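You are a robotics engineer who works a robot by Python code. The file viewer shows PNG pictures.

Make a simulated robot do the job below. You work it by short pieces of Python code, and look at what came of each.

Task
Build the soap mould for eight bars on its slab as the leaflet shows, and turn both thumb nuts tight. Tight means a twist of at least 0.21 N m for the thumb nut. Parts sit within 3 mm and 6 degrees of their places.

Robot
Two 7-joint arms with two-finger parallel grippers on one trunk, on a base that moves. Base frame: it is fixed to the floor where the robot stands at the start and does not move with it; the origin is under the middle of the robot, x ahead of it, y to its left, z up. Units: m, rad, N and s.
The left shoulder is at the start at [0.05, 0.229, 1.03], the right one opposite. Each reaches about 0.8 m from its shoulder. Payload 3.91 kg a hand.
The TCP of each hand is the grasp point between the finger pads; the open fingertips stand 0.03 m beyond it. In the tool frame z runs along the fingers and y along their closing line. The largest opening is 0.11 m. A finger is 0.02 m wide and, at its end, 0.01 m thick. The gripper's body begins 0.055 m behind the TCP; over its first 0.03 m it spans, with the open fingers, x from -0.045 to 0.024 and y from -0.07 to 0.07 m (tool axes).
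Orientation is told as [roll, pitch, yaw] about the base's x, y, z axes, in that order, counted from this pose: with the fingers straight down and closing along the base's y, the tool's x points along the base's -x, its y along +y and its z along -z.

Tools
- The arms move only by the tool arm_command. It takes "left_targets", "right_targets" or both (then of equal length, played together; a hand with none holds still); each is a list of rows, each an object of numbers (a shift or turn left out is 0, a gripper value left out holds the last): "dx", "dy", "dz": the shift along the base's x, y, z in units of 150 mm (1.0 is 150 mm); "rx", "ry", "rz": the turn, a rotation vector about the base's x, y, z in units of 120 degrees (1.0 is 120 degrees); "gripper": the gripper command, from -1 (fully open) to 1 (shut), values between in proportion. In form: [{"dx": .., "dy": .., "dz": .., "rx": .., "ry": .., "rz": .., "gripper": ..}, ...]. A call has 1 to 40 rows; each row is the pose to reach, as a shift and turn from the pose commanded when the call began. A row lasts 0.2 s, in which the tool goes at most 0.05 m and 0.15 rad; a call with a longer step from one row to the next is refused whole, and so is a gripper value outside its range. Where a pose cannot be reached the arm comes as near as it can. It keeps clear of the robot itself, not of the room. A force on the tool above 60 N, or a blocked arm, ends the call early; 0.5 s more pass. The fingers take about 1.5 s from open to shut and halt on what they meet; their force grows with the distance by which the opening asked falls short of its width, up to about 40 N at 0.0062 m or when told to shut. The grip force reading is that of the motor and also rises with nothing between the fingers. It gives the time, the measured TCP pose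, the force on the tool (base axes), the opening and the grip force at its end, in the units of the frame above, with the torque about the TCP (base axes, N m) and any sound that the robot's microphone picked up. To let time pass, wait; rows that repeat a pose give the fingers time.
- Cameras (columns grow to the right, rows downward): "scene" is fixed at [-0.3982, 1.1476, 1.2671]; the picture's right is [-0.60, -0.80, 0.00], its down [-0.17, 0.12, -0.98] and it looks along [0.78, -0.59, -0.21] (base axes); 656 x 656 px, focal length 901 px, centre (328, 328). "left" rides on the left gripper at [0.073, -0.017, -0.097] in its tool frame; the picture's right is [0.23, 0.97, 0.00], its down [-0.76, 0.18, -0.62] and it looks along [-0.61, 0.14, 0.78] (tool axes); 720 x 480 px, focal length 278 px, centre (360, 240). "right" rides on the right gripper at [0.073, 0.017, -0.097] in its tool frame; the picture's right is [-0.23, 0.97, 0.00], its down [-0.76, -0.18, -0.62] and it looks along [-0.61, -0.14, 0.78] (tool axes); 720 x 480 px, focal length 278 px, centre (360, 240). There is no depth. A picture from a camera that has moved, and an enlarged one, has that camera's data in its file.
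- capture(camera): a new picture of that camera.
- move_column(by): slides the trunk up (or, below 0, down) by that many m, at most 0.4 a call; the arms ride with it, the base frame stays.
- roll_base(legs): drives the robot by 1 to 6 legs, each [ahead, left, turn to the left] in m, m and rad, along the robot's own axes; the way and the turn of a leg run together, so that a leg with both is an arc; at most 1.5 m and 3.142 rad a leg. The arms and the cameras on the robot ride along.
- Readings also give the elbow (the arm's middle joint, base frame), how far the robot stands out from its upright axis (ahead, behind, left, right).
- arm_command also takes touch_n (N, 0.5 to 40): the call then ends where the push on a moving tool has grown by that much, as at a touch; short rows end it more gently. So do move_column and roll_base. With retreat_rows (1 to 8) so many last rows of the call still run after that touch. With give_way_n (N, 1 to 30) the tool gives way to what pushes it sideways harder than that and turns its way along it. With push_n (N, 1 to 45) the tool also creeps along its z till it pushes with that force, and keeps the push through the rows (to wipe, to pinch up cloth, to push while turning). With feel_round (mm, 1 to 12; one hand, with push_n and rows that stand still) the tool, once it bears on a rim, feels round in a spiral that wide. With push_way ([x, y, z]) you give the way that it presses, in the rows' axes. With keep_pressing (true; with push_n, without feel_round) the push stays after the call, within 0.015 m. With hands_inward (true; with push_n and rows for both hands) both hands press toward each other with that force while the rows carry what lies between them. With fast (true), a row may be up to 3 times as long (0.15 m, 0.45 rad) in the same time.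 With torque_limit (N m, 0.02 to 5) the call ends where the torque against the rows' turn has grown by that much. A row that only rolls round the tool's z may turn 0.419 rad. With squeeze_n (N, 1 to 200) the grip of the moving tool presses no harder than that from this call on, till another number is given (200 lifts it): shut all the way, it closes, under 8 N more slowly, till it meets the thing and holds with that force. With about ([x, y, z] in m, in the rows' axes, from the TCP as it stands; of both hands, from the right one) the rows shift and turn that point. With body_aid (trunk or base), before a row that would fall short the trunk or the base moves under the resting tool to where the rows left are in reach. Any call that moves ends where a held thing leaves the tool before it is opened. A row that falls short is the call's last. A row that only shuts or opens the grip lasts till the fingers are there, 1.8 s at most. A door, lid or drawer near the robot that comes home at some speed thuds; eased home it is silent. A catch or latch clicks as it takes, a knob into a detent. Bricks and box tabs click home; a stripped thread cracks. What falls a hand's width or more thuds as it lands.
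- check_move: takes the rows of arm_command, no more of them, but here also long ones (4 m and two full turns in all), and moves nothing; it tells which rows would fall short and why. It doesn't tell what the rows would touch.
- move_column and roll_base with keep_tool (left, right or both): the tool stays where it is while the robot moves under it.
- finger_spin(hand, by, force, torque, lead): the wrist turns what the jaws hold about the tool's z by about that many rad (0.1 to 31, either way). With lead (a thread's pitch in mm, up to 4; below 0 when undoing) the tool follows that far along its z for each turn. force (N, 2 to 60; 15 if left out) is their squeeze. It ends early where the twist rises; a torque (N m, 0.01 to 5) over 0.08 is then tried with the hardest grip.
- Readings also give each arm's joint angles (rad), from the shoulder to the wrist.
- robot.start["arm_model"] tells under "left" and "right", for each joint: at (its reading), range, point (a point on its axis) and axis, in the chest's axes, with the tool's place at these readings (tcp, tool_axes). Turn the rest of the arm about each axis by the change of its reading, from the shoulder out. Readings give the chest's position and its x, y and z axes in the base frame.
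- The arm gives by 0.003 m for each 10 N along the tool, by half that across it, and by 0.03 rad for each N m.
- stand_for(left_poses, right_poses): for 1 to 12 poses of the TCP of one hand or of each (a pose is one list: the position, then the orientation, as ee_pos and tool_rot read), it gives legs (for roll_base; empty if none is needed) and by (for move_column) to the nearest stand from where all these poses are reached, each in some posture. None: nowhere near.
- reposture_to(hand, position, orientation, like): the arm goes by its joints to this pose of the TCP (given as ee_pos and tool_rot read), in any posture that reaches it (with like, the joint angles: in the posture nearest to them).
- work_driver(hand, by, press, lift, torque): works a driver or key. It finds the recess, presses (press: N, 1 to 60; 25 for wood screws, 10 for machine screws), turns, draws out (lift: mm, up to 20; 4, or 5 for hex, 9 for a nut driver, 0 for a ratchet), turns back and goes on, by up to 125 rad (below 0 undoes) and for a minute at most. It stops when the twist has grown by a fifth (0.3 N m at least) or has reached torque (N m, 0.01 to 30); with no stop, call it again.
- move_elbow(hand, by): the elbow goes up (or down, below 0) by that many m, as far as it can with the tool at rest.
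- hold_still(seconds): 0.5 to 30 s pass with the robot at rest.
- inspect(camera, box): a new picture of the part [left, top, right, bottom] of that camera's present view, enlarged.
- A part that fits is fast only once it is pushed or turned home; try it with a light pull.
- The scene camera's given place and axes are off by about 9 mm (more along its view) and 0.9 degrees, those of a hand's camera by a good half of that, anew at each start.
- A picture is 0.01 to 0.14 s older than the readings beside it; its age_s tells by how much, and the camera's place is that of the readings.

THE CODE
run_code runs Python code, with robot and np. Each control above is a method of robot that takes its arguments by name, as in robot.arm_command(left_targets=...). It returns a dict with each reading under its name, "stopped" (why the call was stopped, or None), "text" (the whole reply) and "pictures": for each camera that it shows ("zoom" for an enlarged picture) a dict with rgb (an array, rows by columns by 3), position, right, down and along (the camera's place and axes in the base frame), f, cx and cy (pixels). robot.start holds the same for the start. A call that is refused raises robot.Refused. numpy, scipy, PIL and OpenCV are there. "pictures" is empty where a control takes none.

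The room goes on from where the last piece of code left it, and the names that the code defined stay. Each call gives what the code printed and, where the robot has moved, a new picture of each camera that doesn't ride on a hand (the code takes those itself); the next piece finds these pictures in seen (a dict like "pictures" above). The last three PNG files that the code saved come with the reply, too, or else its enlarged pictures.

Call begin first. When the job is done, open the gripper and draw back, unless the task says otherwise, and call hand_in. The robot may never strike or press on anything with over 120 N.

Request:
begin()

```text
The code runs in /workdir/runs/start0.
clock: 0.0
left_ee_pos: [0.3048, 0.2844, 1.1238]
left_tool_rot: [0.001, 0.0, 0.001]
left_wrist_force: [0.0, -0.4, 0.1]
left_torque: [0.03, -0.03, 0.0]
left_width: 0.1099
left_gripper_force: 0.0
left_joint angles: [-0.086, 2.22, 0.742, 1.909, -0.726, 1.82, -2.407]
left_elbow: [0.0813, 0.4693, 1.2253]
right_ee_pos: [0.4102, -0.07, 1.1987]
right_tool_rot: [0.0, 0.001, -0.001]
right_wrist_force: [-0.1, -0.8, -0.6]
right_torque: [-0.04, -0.03, -0.03]
right_width: 0.1098
right_gripper_force: 0.0
right_joint angles: [2.374, 0.265, -1.611, 1.159, -0.887, 2.011, -2.105]
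right_elbow: [0.2604, -0.2907, 1.2491]
trunk travel left (down, up): [-0.25, 0.253]
robot x, y, heading: [-0.0007, 0.0018, 0.001]
stands out: [0.457, 0.295, 0.542, 0.354]
chest position: [-0.0003, 0.0006, 1.0304]
chest axes: [[1.0, 0.0, 0.0], [0.0, 1.0, 0.0], [0.0, 0.0, 1.0]]
at 0 s; pictures: scene
```

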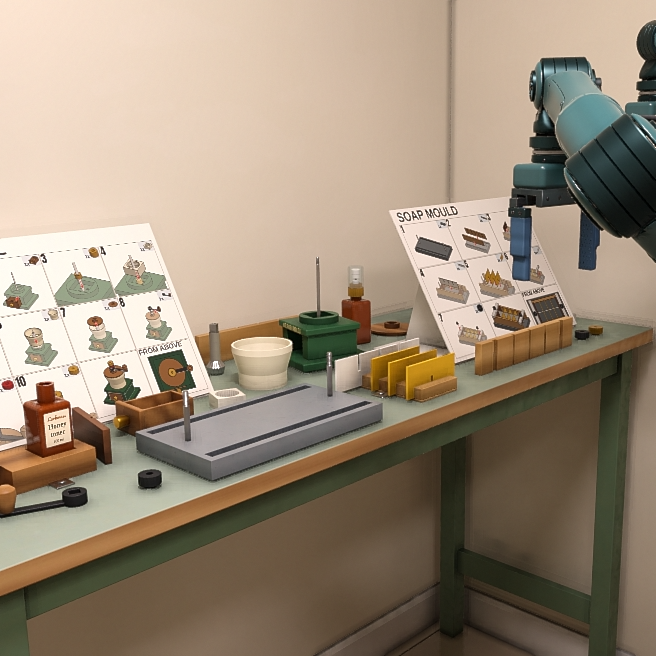

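```python
from PIL import Image
import json
def save(p,name):
    Image.fromarray(np.asarray(p['rgb']).astype(np.uint8)).save(name)
print(robot.start.keys())
print(robot.start['arm_model'])
r=robot.inspect(camera='scene',box=[380,190,600,360]); save(r['pictures']['zoom'],'a.png')
r=robot.capture(camera='left'); save(r['pictures']['left'],'b.png')
print({k:v for k,v in r['pictures']['left'].items() if k!='rgb'})
r=robot.capture(camera='right'); save(r['pictures']['right'],'c.png')
print(r.keys())
```

```text
dict_keys(['stopped', 'text', 'clock', 'left_ee_pos', 'left_tool_rot', 'left_wrist_force', 'left_torque', 'left_width', 'left_gripper_force', 'left_joint angles', 'left_elbow', 'right_ee_pos', 'right_tool_rot', 'right_wrist_force', 'right_torque', 'right_width', 'right_gripper_force', 'right_joint angles', 'right_elbow', 'trunk travel left (down, up)', 'robot x, y, heading', 'stands out', 'chest position', 'chest axes', 'pictures', 'arm_model'])
{'left': {'at': [-0.085, 2.21988, 0.74124, 1.90852, -0.72571, 1.8202, -2.40646], 'range': [[-1.15192, 2.96706], [-0.40143, 2.56563], [-2.56563, 2.56563], [0.03491, 2.51327], [-2.86234, 2.86234], [-2.00713, 2.00713], [-3.00197, 3.00197]], 'point': [[0.05, 0.1646, 0.0], [0.05, 0.229, 0.0], [0.0548, 0.3031, 0.056], [0.0815, 0.4678, 0.1962], [0.1567, 0.4178, 0.2344], [0.3035, 0.2854, 0.2848], [0.3035, 0.2854, 0.2298]], 'axis': [[0.0, -1.0, 0.0], [0.9964, 0.0, -0.0849], [-0.0513, -0.7967, -0.6022], [0.6229, 0.4458, -0.6428], [-0.7195, 0.6491, -0.2471], [0.6698, 0.7426, 0.0003], [-0.0004, -0.0001, 1.0]], 'slides': [False, False, False, False, False, False, False], 'tcp': [0.3036, 0.2854, 0.0948], 'tool_axes': [[-1.0, -0.0012, -0.0004], [-0.0012, 1.0, 0.0001], [0.0004, 0.0001, -1.0]]}, 'right': {'at': [2.37452, 0.26459, -1.61076, 1.1589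, -0.88593, 2.00992, -2.10469], 'range': [[-1.15192, 2.96706], [-0.40143, 2.56563], [-2.56563, 2.56563], [0.03491, 2.51327], [-2.86234, 2.86234], [-2.00713, 2.00713], [-3.00197, 3.00197]], 'point': [[0.05, -0.1646, 0.0], [0.05, -0.229, 0.0], [0.1123, -0.2533, 0.0646], [0.2619, -0.2908, 0.2186], [0.3167, -0.2285, 0.2709], [0.4107, -0.0696, 0.3576], [0.4107, -0.0696, 0.3026]], 'axis': [[0.0, -1.0, 0.0], [0.7199, 0.0, -0.694], [0.6699, -0.2616, 0.6949], [-0.7121, 0.0385, 0.701], [0.4607, 0.7791, 0.4252], [-0.8608, 0.509, 0.0001], [0.0, 0.0001, -1.0]], 'slides': [False, False, False, False, False, False, False], 'tcp': [0.4107, -0.0696, 0.1676], 'tool_axes': [[-1.0, 0.0001, 0.0], [0.0001, 1.0, 0.0001], [0.0, 0.0001, -1.0]]}}
{'position': array([0.2313, 0.2669, 1.2224]), 'right': array([-2.278e-01,  9.737e-01, -1.000e-04]), 'down': array([0.7612, 0.1781, 0.6236]), 'along': array([ 0.6072,  0.1421, -0.7817]), 'f': 277.7, 'cx': 360.0, 'cy': 240.0, 'age_s': 0.044}
dict_keys(['stopped', 'text', 'taken', 'pictures'])
at 0 s; pictures: a.png, b.png, c.png
```

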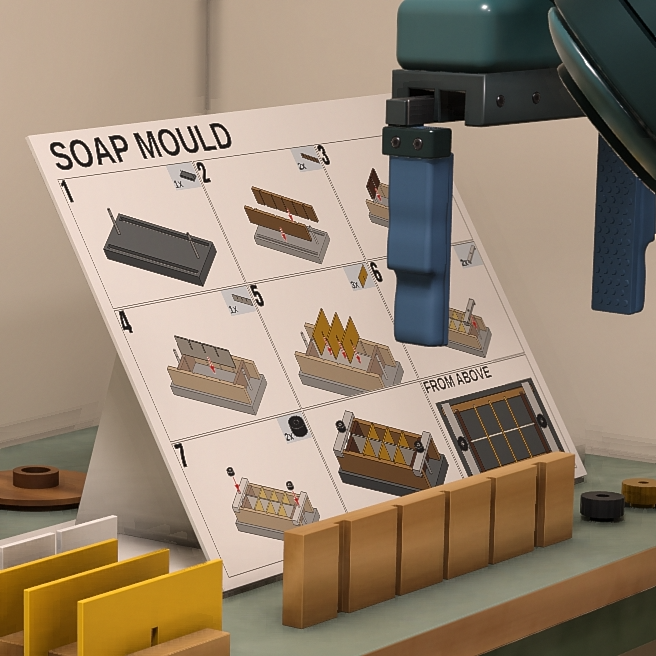

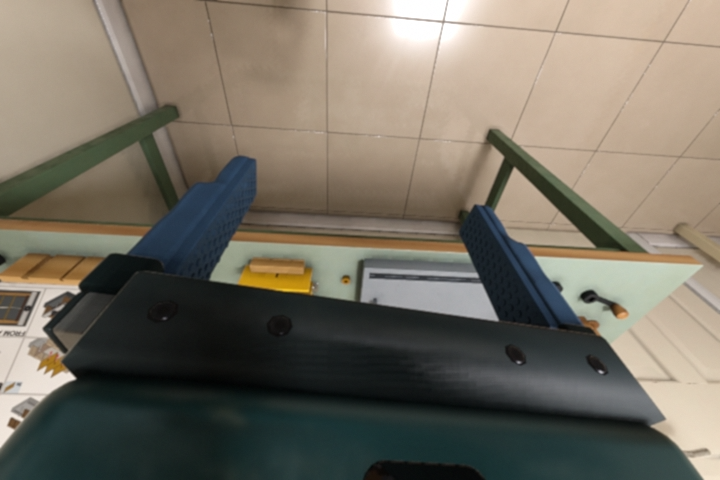

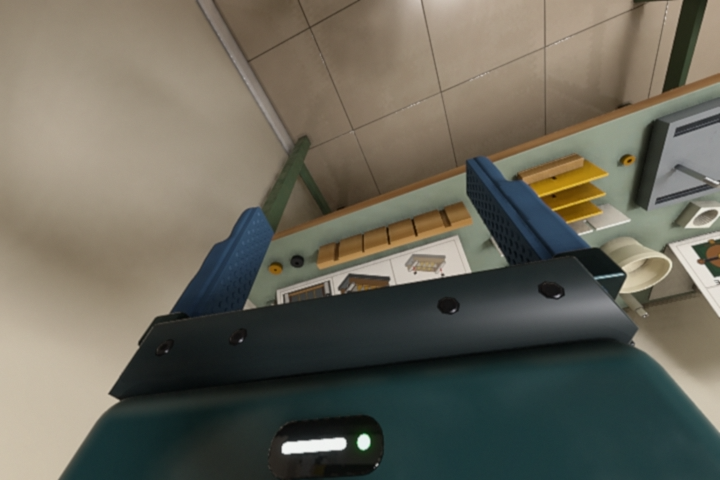

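```python
r=robot.inspect(camera='scene',box=[0,330,220,550]); save(r['pictures']['zoom'],'a.png')
r=robot.inspect(camera='scene',box=[180,280,400,500]); save(r['pictures']['zoom'],'b.png')
r=robot.inspect(camera='scene',box=[320,250,500,430]); save(r['pictures']['zoom'],'c.png')
print({k:v for k,v in r['pictures']['zoom'].items() if k!='rgb'})
print({k:v for k,v in robot.start['pictures']['scene'].items() if k!='rgb'})
```

```text
{'position': array([-0.3982,  1.1476,  1.2671]), 'right': array([-0.6005, -0.7996,  0.    ]), 'down': array([-0.1652,  0.1241, -0.9784]), 'along': array([ 0.7824, -0.5876, -0.2066]), 'f': 3284.3, 'cx': 29.2, 'cy': 284.3, 'age_s': 0.022}
{'position': array([-0.3982,  1.1476,  1.2671]), 'right': array([-0.6005, -0.7996,  0.    ]), 'down': array([-0.1652,  0.1241, -0.9784]), 'along': array([ 0.7824, -0.5876, -0.2066]), 'f': 901.2, 'cx': 328.0, 'cy': 328.0, 'age_s': 0.022}
at 0 s; pictures: a.png, b.png, c.png
```

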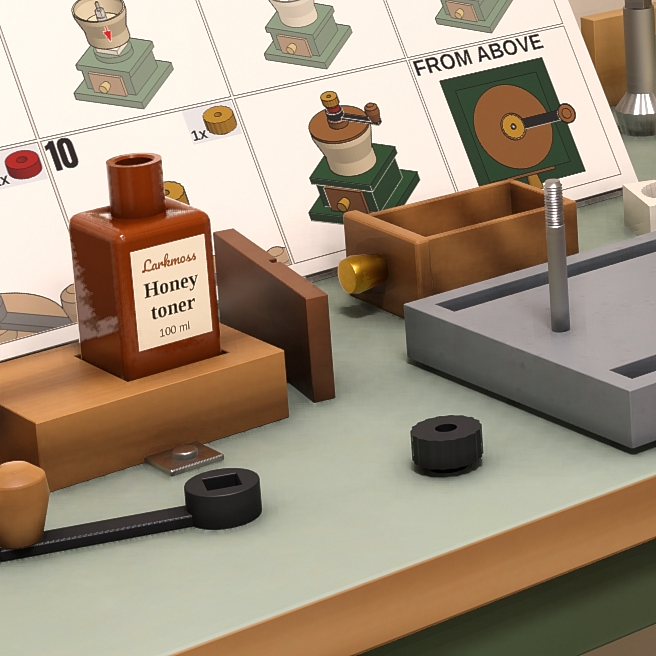

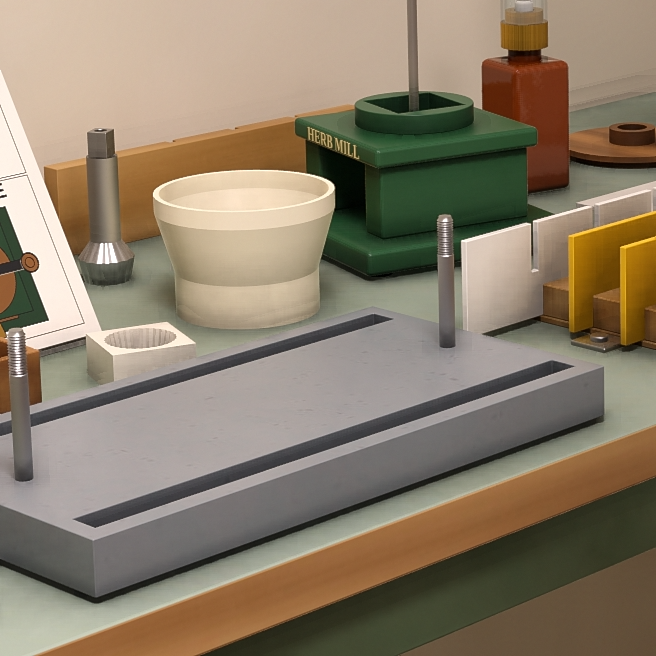

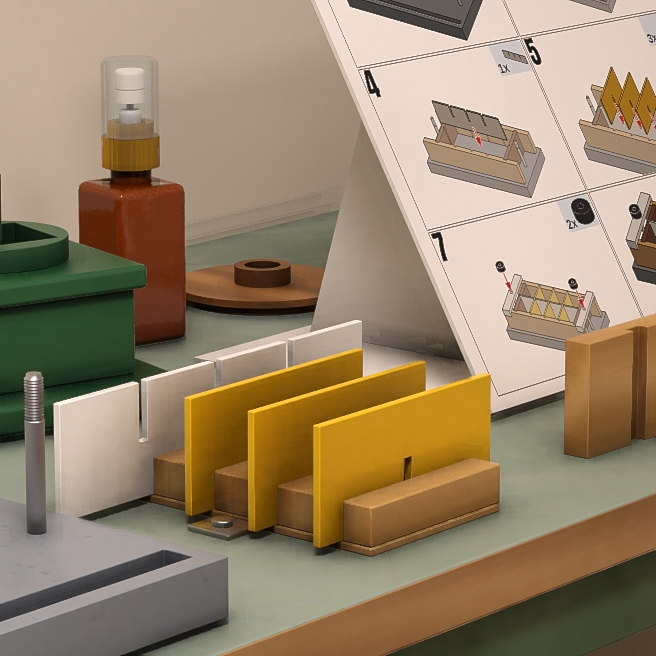

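```python
from scipy.spatial.transform import Rotation as Rot
import cv2, time
np.set_printoptions(precision=4,suppress=True,linewidth=150)
def ray(p,u,v):
    d=np.array(p['along'])+np.array(p['right'])*(u-p['cx'])/p['f']+np.array(p['down'])*(v-p['cy'])/p['f']
    return np.array(p['position'],float),d/np.linalg.norm(d)
def onz(p,u,v,z):
    o,d=ray(p,u,v); return o+d*(z-o[2])/d[2]
def proj(p,X):
    d=np.array(X,float)-np.array(p['position']); z=d@np.array(p['along'])
    return np.array([p['cx']+p['f']*(d@np.array(p['right']))/z,p['cy']+p['f']*(d@np.array(p['down']))/z])
def tri(*obs):
    A=np.zeros((3,3));b=np.zeros(3);rs=[]
    for p,u,v in obs:
        o,d=ray(p,u,v);M=np.eye(3)-np.outer(d,d);A+=M;b+=M@o;rs.append((o,M))
    X=np.linalg.solve(A,b)
    return X,[round(float(np.linalg.norm(M@(X-o))),4) for o,M in rs]
S0=robot.start['pictures']['scene']
L0=robot.capture(camera='left')['pictures']['left']
R0=robot.capture(camera='right')['pictures']['right']
print(tri((S0,581,334),(R0,297,262)))
print(tri((S0,595,330),(R0,276,268)))
print(tri((S0,149,478),(L0,556,287)))
print(tri((S0,75,496),(L0,589,297)))
print(tri((S0,382,403),(L0,363,260),(R0,655,122)))
print(robot.start['text'])
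```

```text
(array([ 0.666 , -0.2568,  0.899 ]), [0.0031, 0.0031])
(array([ 0.6691, -0.3022,  0.9009]), [0.0041, 0.0041])
(array([0.5304, 0.7132, 0.873 ]), [0.0016, 0.0016])
(array([0.5437, 0.7993, 0.8684]), [0.0006, 0.0006])
(array([0.5441, 0.3382, 0.8848]), [0.0111, 0.0097, 0.0087])
clock: 0.0
left_ee_pos: [0.3048, 0.2844, 1.1238]
left_tool_rot: [0.001, 0.0, 0.001]
left_wrist_force: [0.0, -0.4, 0.1]
left_torque: [0.03, -0.03, 0.0]
left_width: 0.1099
left_gripper_force: 0.0
left_joint angles: [-0.086, 2.22, 0.742, 1.909, -0.726, 1.82, -2.407]
left_elbow: [0.0813, 0.4693, 1.2253]
right_ee_pos: [0.4102, -0.07, 1.1987]
right_tool_rot: [0.0, 0.001, -0.001]
right_wrist_force: [-0.1, -0.8, -0.6]
right_torque: [-0.04, -0.03, -0.03]
right_width: 0.1098
right_gripper_force: 0.0
right_joint angles: [2.374, 0.265, -1.611, 1.159, -0.887, 2.011, -2.105]
right_elbow: [0.2604, -0.2907, 1.2491]
trunk travel left (down, up): [-0.25, 0.253]
robot x, y, heading: [-0.0007, 0.0018, 0.001]
stands out: [0.457, 0.295, 0.542, 0.354]
chest position: [-0.0003, 0.0006, 1.0304]
chest axes: [[1.0, 0.0, 0.0], [0.0, 1.0, 0.0], [0.0, 0.0, 1.0]]
at 0 s; pictures: none, as the robot has not moved
```

```python
for n,(u,v) in dict(edge1=(0,574),edge2=(330,446),edge3=(652,329),slabFL=(211,480),slabFR=(382,421),slabBL=(137,452),side_l=(478,375),side_r=(572,345),leaf_l=(453,364),leaf_r=(575,325),rack=(420,402),white=(337,393),end=(108,463),nut1=(149,486),nut2=(581,338),side2=(196,366),bottle=(356,343),mill=(310,372),bowl=(262,385)).items():
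    print(n,onz(S0,u,v,0.865))
for n,(u,v) in dict(e1=(272,235),e2=(719,74),nut=(297,262),gn=(627,160),slab=(637,201),slab2=(650,122)).items():
    print(n,onz(R0,u,v,0.865))
for n,(u,v) in dict(e1=(0,218),e2=(350,235),e3=(701,264),gn=(346,279)).items():
    print(n,onz(L0,u,v,0.865))
```

```text
edge1 [0.4132 0.9246 0.865 ]
edge2 [0.5141 0.4591 0.865 ]
edge3 [ 0.6983 -0.5464  0.865 ]
slabFL [0.5026 0.6468 0.865 ]
slabFR [0.5553 0.3335 0.865 ]
slabBL [0.647 0.675 0.865]
side_l [0.6535 0.0329 0.865 ]
side_r [ 0.7036 -0.2849  0.865 ]
leaf_l [0.7352 0.0125 0.865 ]
leaf_r [ 0.8246 -0.4485  0.865 ]
rack [0.5933 0.2241 0.865 ]
white [0.7109 0.2965 0.865 ]
end [0.6313 0.722  0.865 ]
nut1 [0.5298 0.7148 0.865 ]
nut2 [ 0.7334 -0.3515  0.865 ]
side2 [1.0025 0.3928 0.865 ]
bottle [0.9747 0.0464 0.865 ]
mill [0.8448 0.2536 0.865 ]
bowl [0.8238 0.367  0.865 ]
e1 [ 0.6192 -0.2946  0.865 ]
e2 [0.5034 0.4029 0.865 ]
nut [ 0.698  -0.2734  0.865 ]
gn [0.6084 0.3254 0.865 ]
slab [0.6967 0.3698 0.865 ]
slab2 [0.5513 0.3377 0.865 ]
e1 [ 0.5935 -0.221   0.865 ]
e2 [0.5025 0.3137 0.865 ]
e3 [0.4244 0.9313 0.865 ]
gn [0.6049 0.3277 0.865 ]
at 0 s; pictures: none, as the robot has not moved
```

```python
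RD=np.diag([-1.,1,-1])
ST=dict(robot.start)
def upd(r):
    for k,v in r.items():
        if k not in('pictures','text'): ST[k]=v
    return r
def rpy2R(rpy): return Rot.from_euler('xyz',rpy).as_matrix()@RD
def R2rpy(R): return Rot.from_matrix(R@RD).as_euler('xyz')
def pose(h): return np.array(ST[h+'_ee_pos'],float),rpy2R(ST[h+'_tool_rot'])
def row(d,rv=(0,0,0),g=None):
    r=dict(dx=float(d[0]/.15),dy=float(d[1]/.15),dz=float(d[2]/.15),rx=float(rv[0]/np.radians(120)),ry=float(rv[1]/np.radians(120)),rz=float(rv[2]/np.radians(120)))
    if g is not None: r['gripper']=float(g)
    return r
def mkrows(h,P=None,R=None,g=None,step=0.04,rstep=0.12,nmin=1):
    p0,R0_=pose(h)
    d=np.zeros(3) if P is None else np.array(P,float)-p0
    rv=np.zeros(3) if R is None else Rot.from_matrix(R@R0_.T).as_rotvec()
    n=max(nmin,int(np.ceil(np.linalg.norm(d)/step)),int(np.ceil(np.linalg.norm(rv)/rstep)))
    return [row(d*(i+1)/n,rv*(i+1)/n,g) for i in range(n)]
def show(h,r=None):
    s=ST
    print(h,'t=%.1f'%s['clock'],'p',np.round(s[h+'_ee_pos'],4),'rpy',np.round(s[h+'_tool_rot'],3),'F',s[h+'_wrist_force'],'T',s[h+'_torque'],'w',s[h+'_width'],'gf',s[h+'_gripper_force'],'stop:',None if r is None else r['stopped'])
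def cmd(h,rows,quiet=False,**kw):
    r=upd(robot.arm_command(**{h+'_targets':rows},**kw))
    if not quiet: show(h,r)
    return r
def move(h,P=None,R=None,g=None,step=0.04,rstep=0.12,nmin=1,quiet=False,**kw):
    return cmd(h,mkrows(h,P,R,g,step,rstep,nmin),quiet,**kw)
def check(h,P=None,R=None):
    r=robot.check_move(**{h+'_targets':mkrows(h,P,R)}); print(r['text']); return r
def cap(c,name=None,rot=False):
    p=robot.capture(camera=c)['pictures'][c]
    if name: save(p,name)
    return p
def zoom(c,box,name=None):
    p=robot.inspect(camera=c,box=[int(b) for b in box])['pictures']['zoom']
    if name: save(p,name)
    return p
r=upd(robot.move_column(by=0.2)); print(r['text'])
check('left',[0.62,0.40,1.33],rpy2R([0,0,0.19]))
check('right',[0.62,-0.1,1.35],rpy2R([0,0,0.19]))
```

```text
clock: 2.9
left_ee_pos: [0.3032, 0.2858, 1.3245]
left_tool_rot: [0.001, 0.0, 0.001]
left_wrist_force: [0.0, -0.1, 0.2]
left_torque: [-0.02, 0.02, 0.02]
left_width: 0.1099
left_gripper_force: 0.0
left_joint angles: [-0.086, 2.222, 0.744, 1.902, -0.724, 1.824, -2.409]
left_elbow: [0.0814, 0.466, 1.4228]
right_ee_pos: [0.411, -0.0696, 1.3967]
right_tool_rot: [0.0, 0.001, -0.001]
right_wrist_force: [0.3, -0.2, -0.6]
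right_torque: [0.02, 0.02, 0.0]
right_width: 0.1098
right_gripper_force: 0.1
right_joint angles: [2.374, 0.264, -1.607, 1.154, -0.888, 2.014, -2.105]
right_elbow: [0.2621, -0.2909, 1.4455]
trunk travel left (down, up): [-0.45, 0.053]
robot x, y, heading: [-0.0007, 0.0018, 0.001]
stands out: [0.458, 0.295, 0.542, 0.354]
chest position: [-0.0001, -0.0007, 1.2283]
chest axes: [[1.0, 0.0, -0.0002], [0.0, 1.0, -0.0001], [0.0002, 0.0001, 1.0]]
left hand would fall short: row 7, 8, 9 (row 7: joint 2, 6 at its end (1 is at the shoulder); short by 0.009 m and 0.0 rad; no clear posture reaches the last pose from here; it does with the base 0.2 m ahead and 0.0 to the left; it does with the tool turned by [0.105, -0.506, 0.0] rad about the base axes; with body_aid the robot looks for a place from which the rows are in reach)
right hand would fall short: row 5, 6 (row 5: joint 3, 6 at its end (1 is at the shoulder); short by 0.039 m and 0.035 rad; no clear posture reaches the last pose from here; it does with the base 0.2 m ahead and 0.0 to the left; it does with the tool turned by [0.105, -0.506, 0.0] rad about the base axes; with body_aid the robot looks for a place from which the rows are in reach)
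at 3 s; pictures: scene
```

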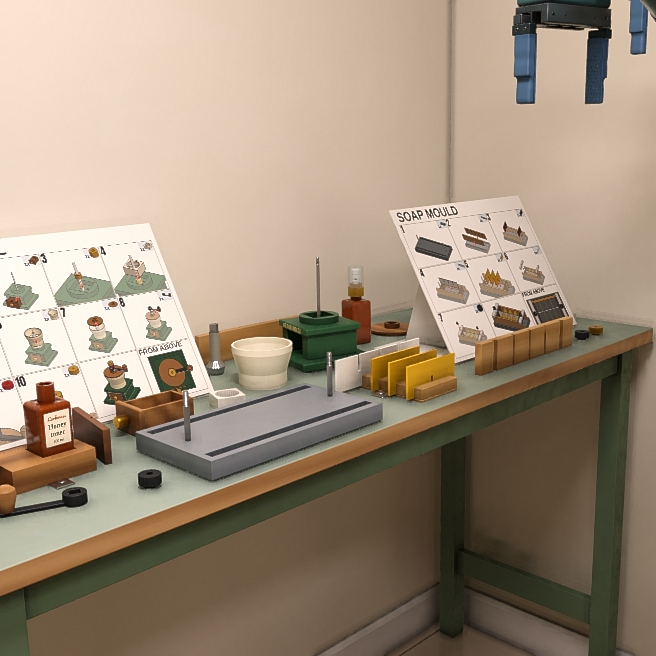

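```python
zoom('scene',[395,200,505,310],'a.png')
zoom('scene',[470,205,580,315],'b.png')
zoom('scene',[450,260,570,380],'c.png')
```

```text
at 3 s; pictures: a.png, b.png, c.png
```

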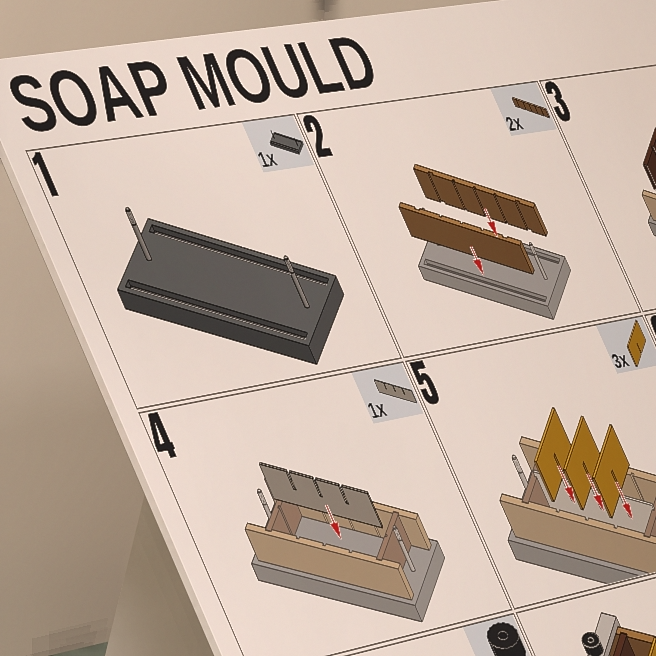

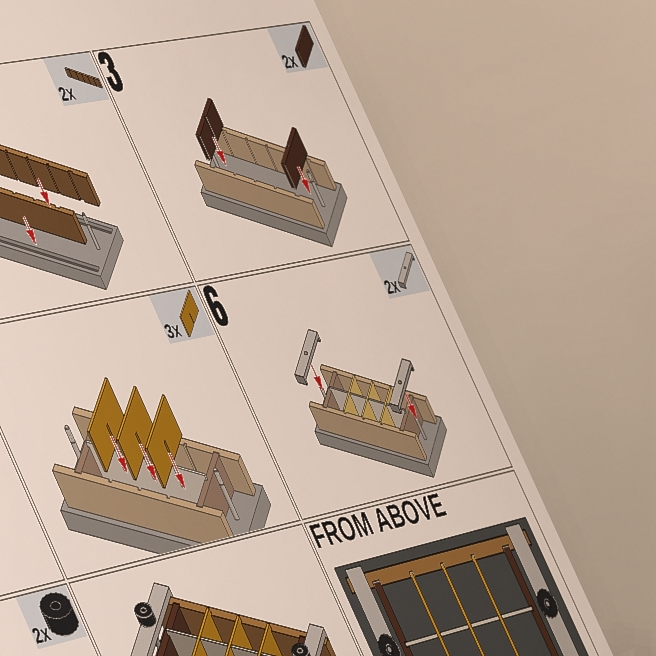

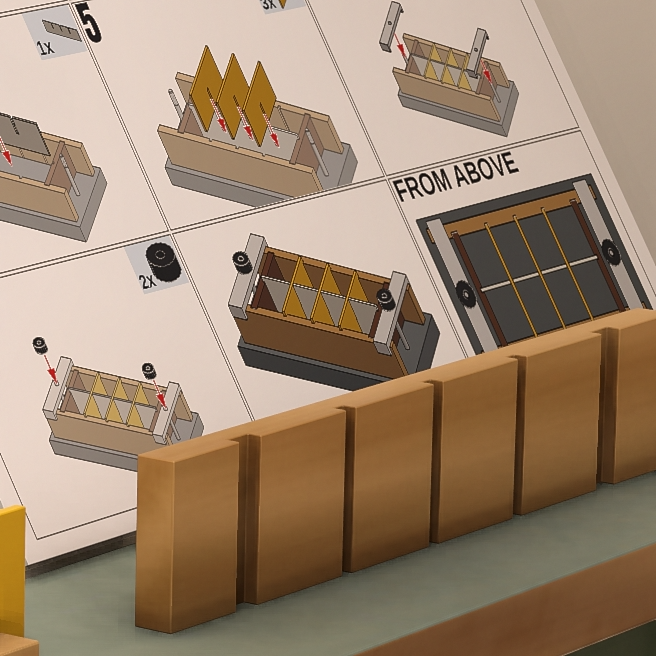

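```python
r=upd(robot.roll_base(legs=[[0.12,0.18,0.17]])); print(r['text'])
```

```text
clock: 5.5
left_ee_pos: [0.3579, 0.5187, 1.3249]
left_tool_rot: [0.001, -0.001, 0.165]
left_wrist_force: [0.0, 0.6, 1.1]
left_torque: [-0.02, -0.01, 0.01]
left_width: 0.1099
left_gripper_force: 0.2
left_joint angles: [-0.086, 2.224, 0.745, 1.901, -0.724, 1.826, -2.409]
left_elbow: [0.1092, 0.6621, 1.4235]
right_ee_pos: [0.5209, 0.1861, 1.3982]
right_tool_rot: [0.001, 0.0, 0.165]
right_wrist_force: [0.6, 0.7, -0.3]
right_torque: [-0.02, 0.03, -0.03]
right_width: 0.1098
right_gripper_force: 0.1
right_joint angles: [2.375, 0.262, -1.607, 1.15, -0.888, 2.016, -2.107]
right_elbow: [0.4089, -0.0571, 1.4479]
trunk travel left (down, up): [-0.448, 0.055]
robot x, y, heading: [0.1049, 0.1844, 0.164]
stands out: [0.458, 0.295, 0.542, 0.353]
chest position: [0.1048, 0.1882, 1.228]
chest axes: [[0.9866, 0.1634, -0.0002], [-0.1634, 0.9866, -0.0004], [0.0001, 0.0004, 1.0]]
at 5 s; pictures: scene
```

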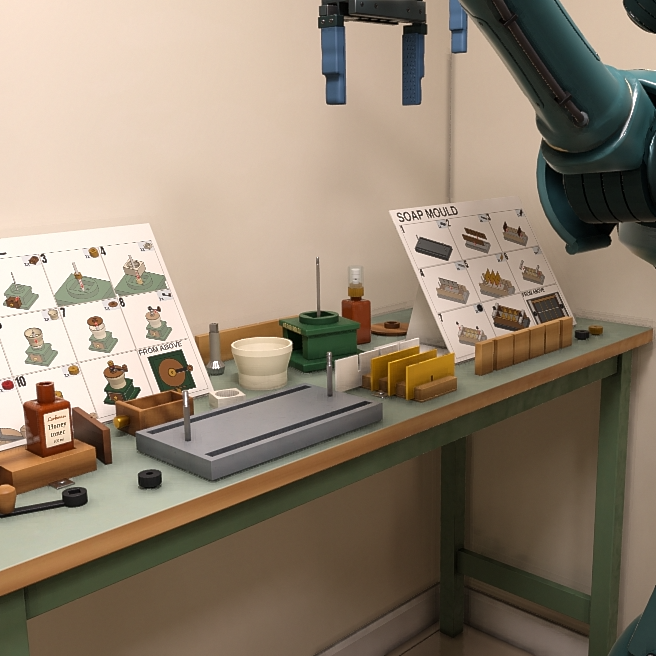

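```python
HB=0.17
def Ryaw(yaw,pitch=0,roll=0): return rpy2R([roll,pitch,yaw])
check('left',[0.62,0.55,1.28],Ryaw(HB,-0.3))
check('right',[0.68,0.15,1.30],Ryaw(HB,-0.3))
```

```text
every row is in reach
every row is in reach
at 5 s; pictures: scene
```

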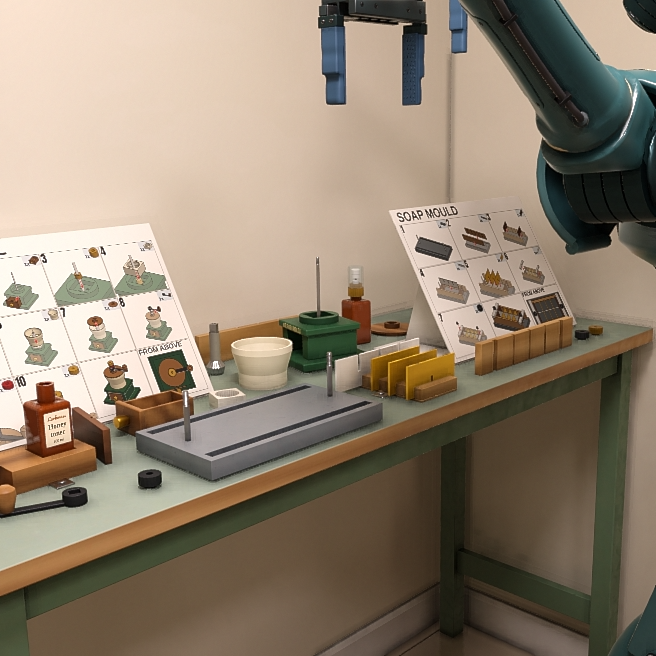

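```python
move('left',[0.62,0.55,1.28],Ryaw(HB,-0.3))
move('right',[0.68,0.15,1.30],Ryaw(HB,-0.3))
def up(p,name,s=2):
    im=Image.fromarray(np.asarray(p['rgb']).astype(np.uint8)); im=im.resize((im.width*s,im.height*s),Image.LANCZOS); im.save(name)
L1=cap('left');R1=cap('right')
up(L1,'a.png');up(R1,'b.png')
```

```text
left t=7.3 p [0.6228 0.551  1.2787] rpy [-0.003 -0.295  0.173] F [0.7, 0.7, 0.1] T [-0.03, 0.02, -0.02] w 0.1099 gf 0.1 stop: None
right t=9.0 p [0.6785 0.1509 1.2976] rpy [ 0.002 -0.302  0.168] F [0.2, 0.6, 0.4] T [-0.05, -0.01, 0.0] w 0.1098 gf 0.0 stop: None
at 9 s; pictures: scene, a.png, b.png
```

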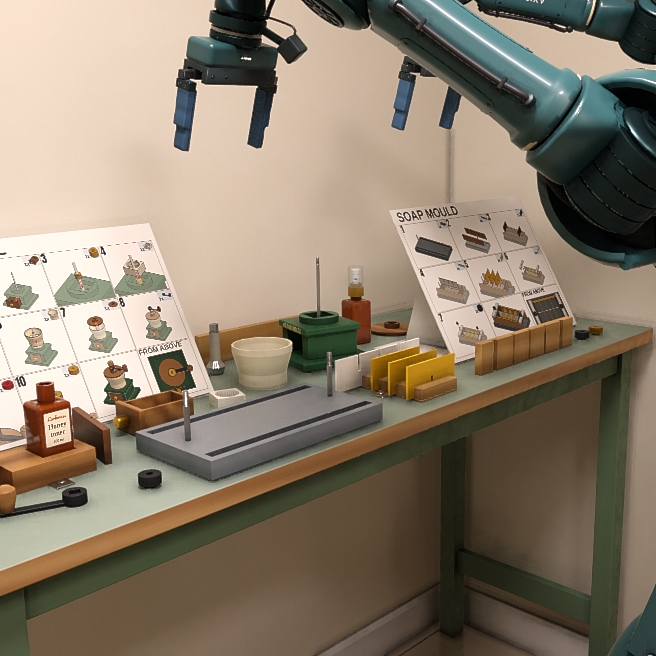

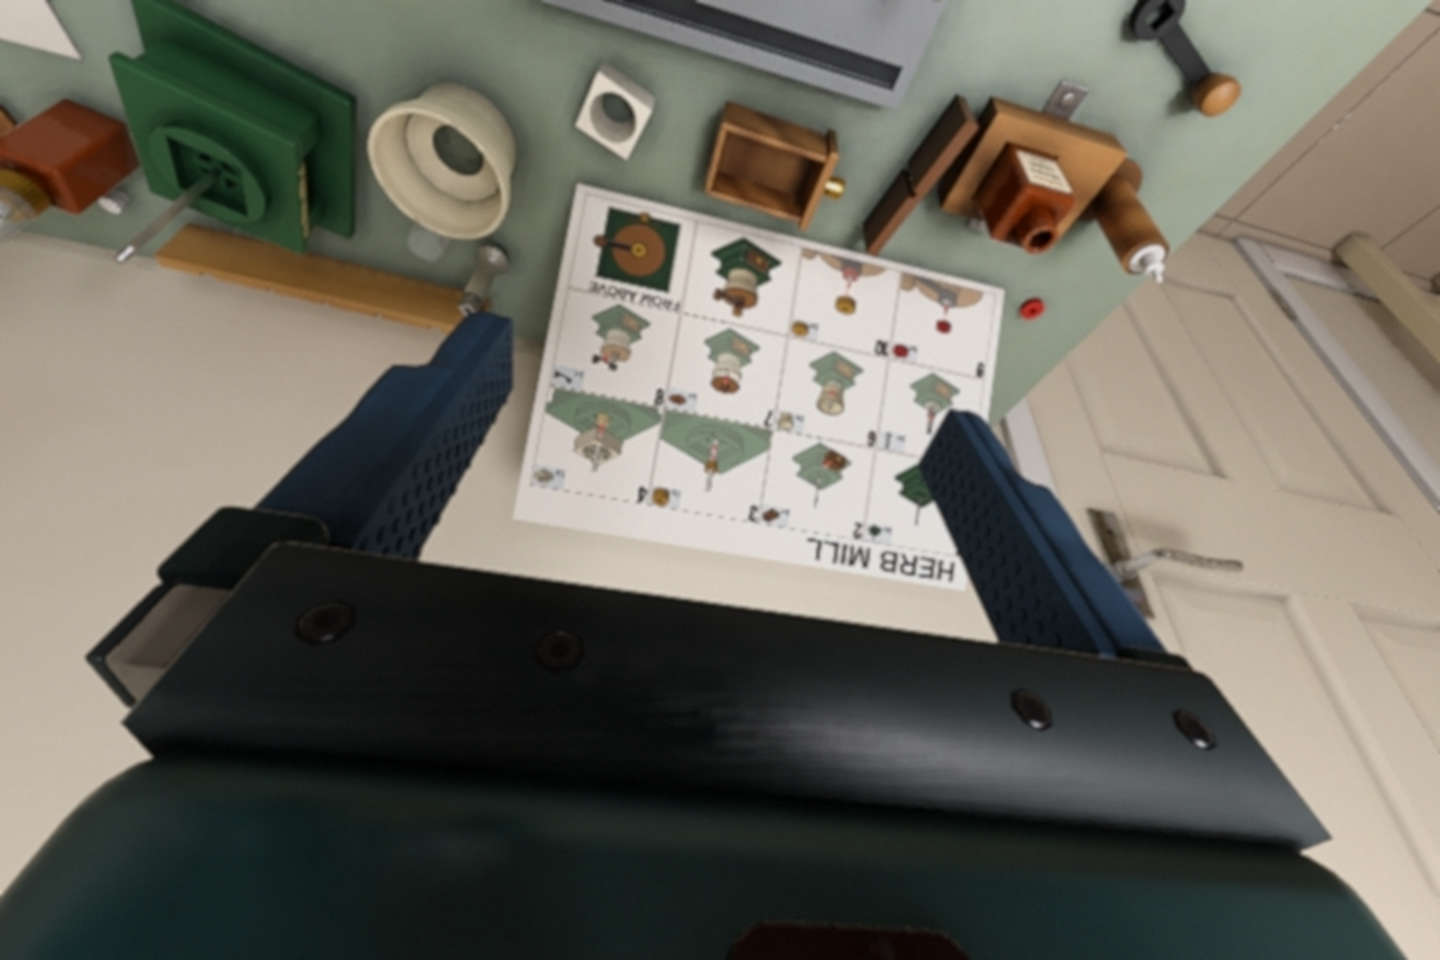

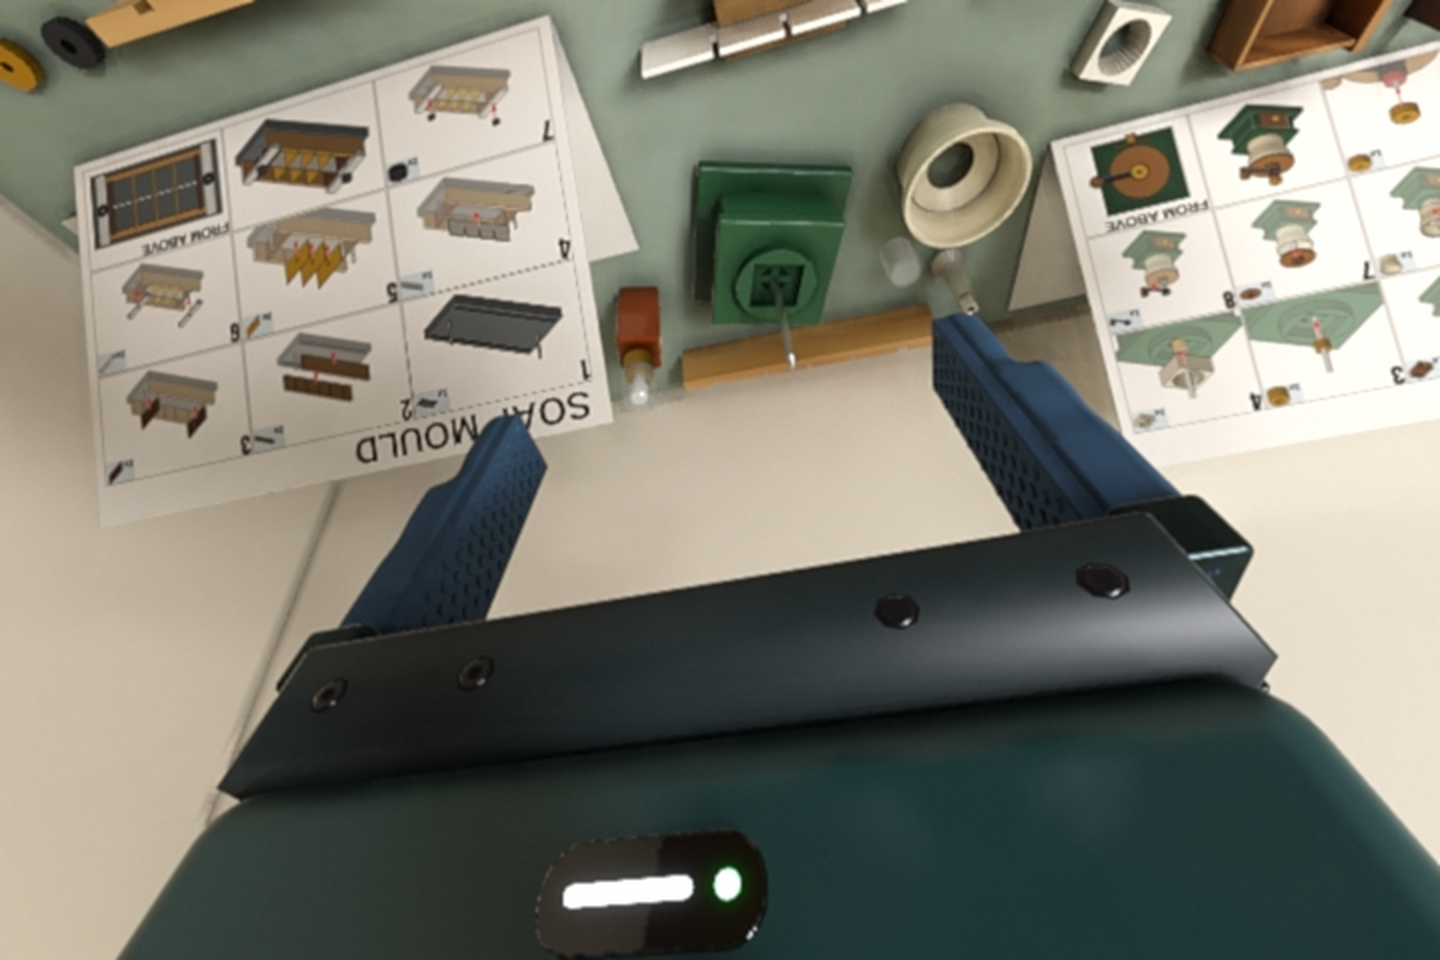

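```python
def zs(c,box,name,rot=True):
    p=zoom(c,box)
    im=Image.fromarray(np.asarray(p['rgb']).astype(np.uint8))
    if rot: im=im.rotate(180)
    im.save(name); return p
p=zs('right',[30,10,310,265],'a.png'); print(p['rgb'].shape)
zs('right',[35,50,195,135],'b.png')
zs('right',[190,20,290,130],'c.png')
```

```text
(480, 720, 3)
at 9 s; pictures: a.png, b.png, c.png
```

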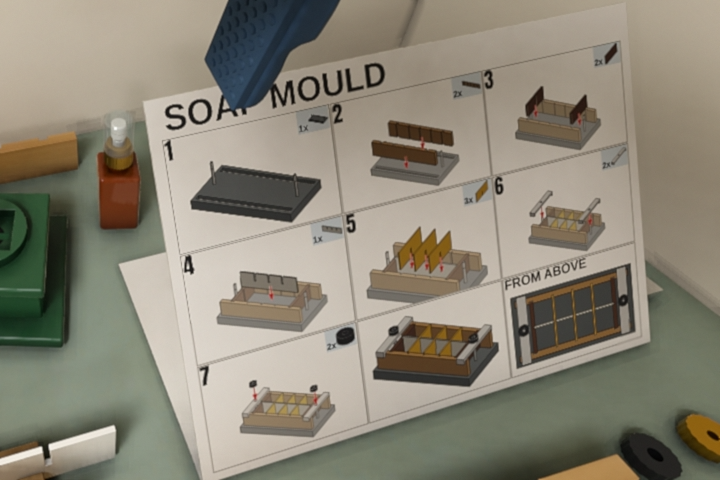

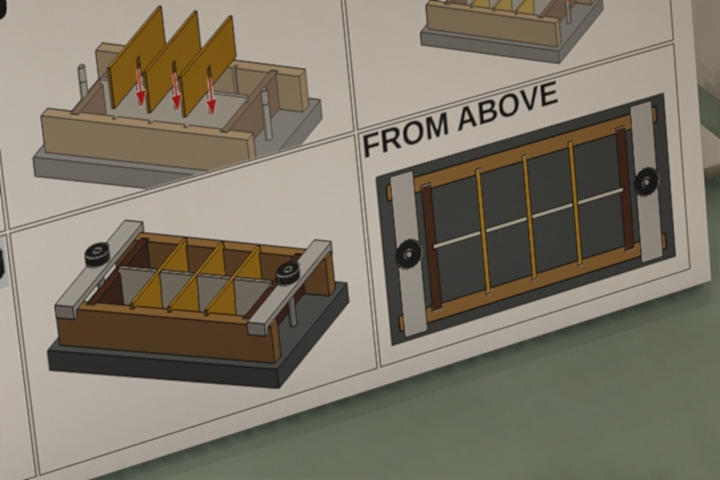

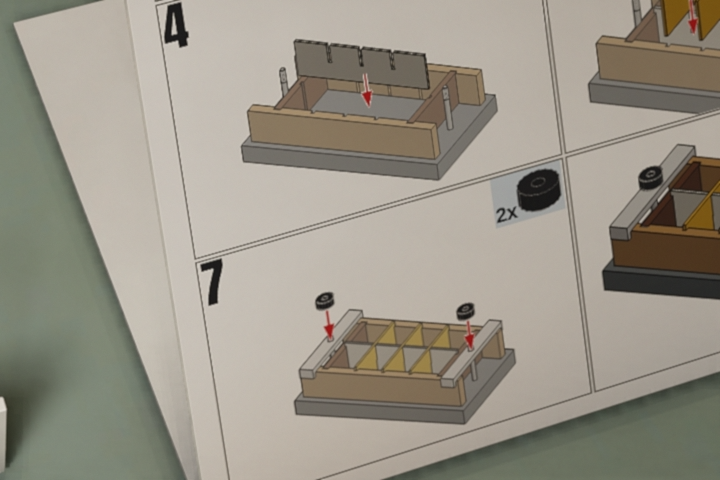

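```python
print(tri((S0,390,210),(R1,306,211.5)))
print(tri((S0,149,223),(L1,257,259),(R1,575,231)))
print(tri((S0,318,258),(L1,61,129),(R1,396,182)))
check('right',[0.80,0.12,1.27],Ryaw(HB-0.9,-0.1))
check('left',[0.74,0.48,1.27],Ryaw(HB+0.9,-0.1))
```

```text
(array([0.8341, 0.0856, 1.1415]), [0.0022, 0.0022])
(array([0.9559, 0.4952, 1.1299]), [0.0012, 0.0009, 0.002])
(array([0.8819, 0.2137, 1.0563]), [0.0051, 0.0061, 0.0018])
right hand would fall short: row 6, 7, 8 (row 6: the arm is stretched; short by 0.014 m and 0.087 rad; no clear posture reaches the last pose from here; it does with the base 0.1 m ahead and 0.0 to the left; it does with the tool turned by [0.035, -0.524, 0.035] rad about the base axes; with body_aid the robot looks for a place from which the rows are in reach)
left hand would fall short: row 2, 3, 4, 5, 6, 7, 8 (row 2: joint 2 at its end (1 is at the shoulder); short by 0.011 m and 0.07 rad; no clear posture reaches the last pose from here; it does with the base 0.1 m ahead and 0.0 to the left; it does with the tool turned by [0.14, -0.506, -0.035] rad about the base axes; with body_aid the robot looks for a place from which the rows are in reach)
at 9 s; pictures: scene
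```

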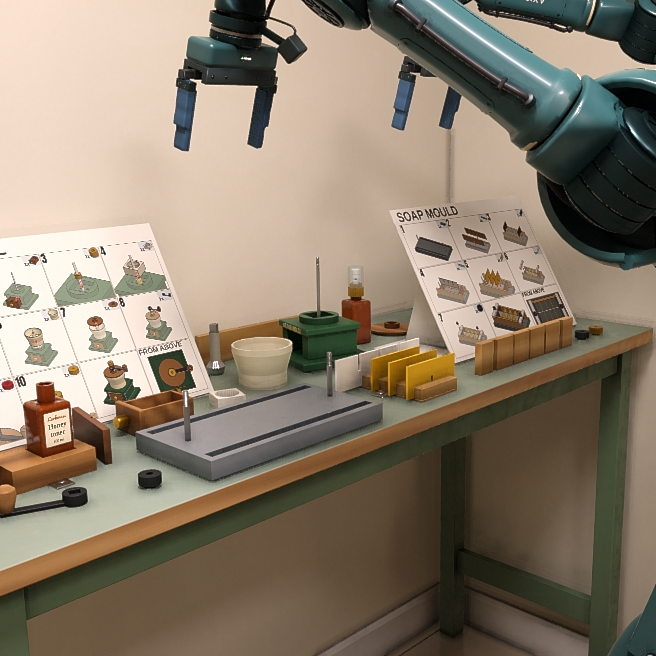

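```python
check('left',[0.50,0.55,1.22],Ryaw(HB,0.25))
check('right',[0.56,0.0,1.22],Ryaw(HB,0.25))
```

```text
every row is in reach
every row is in reach
at 9 s; pictures: scene
```

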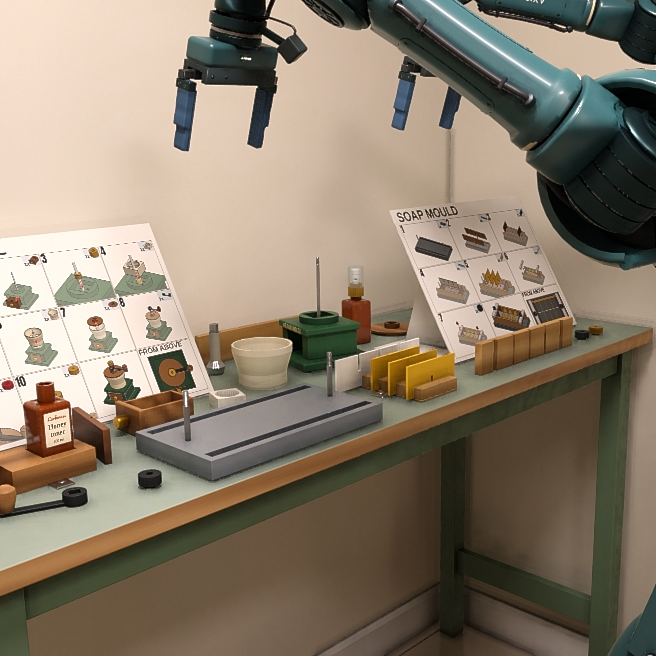

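```python
move('left',[0.50,0.55,1.22],Ryaw(HB,0.25))
move('right',[0.56,0.0,1.22],Ryaw(HB,0.25))
def up(p,name,s=2):
    im=Image.fromarray(np.asarray(p['rgb']).astype(np.uint8)); im=im.resize((im.width*s,im.height*s),Image.LANCZOS); im.save(name)
L2=cap('left');R2=cap('right')
up(L2,'a.png');up(R2,'b.png')
```

```text
left t=10.5 p [0.4982 0.5485 1.2203] rpy [-0.005  0.25   0.169] F [0.6, 0.6, 0.1] T [0.0, -0.03, 0.0] w 0.1099 gf 0.1 stop: None
right t=12.1 p [ 0.5587 -0.0022  1.2221] rpy [0.004 0.249 0.169] F [0.4, -0.3, -0.4] T [0.02, -0.02, -0.02] w 0.1098 gf 0.0 stop: None
at 12 s; pictures: scene, a.png, b.png
```

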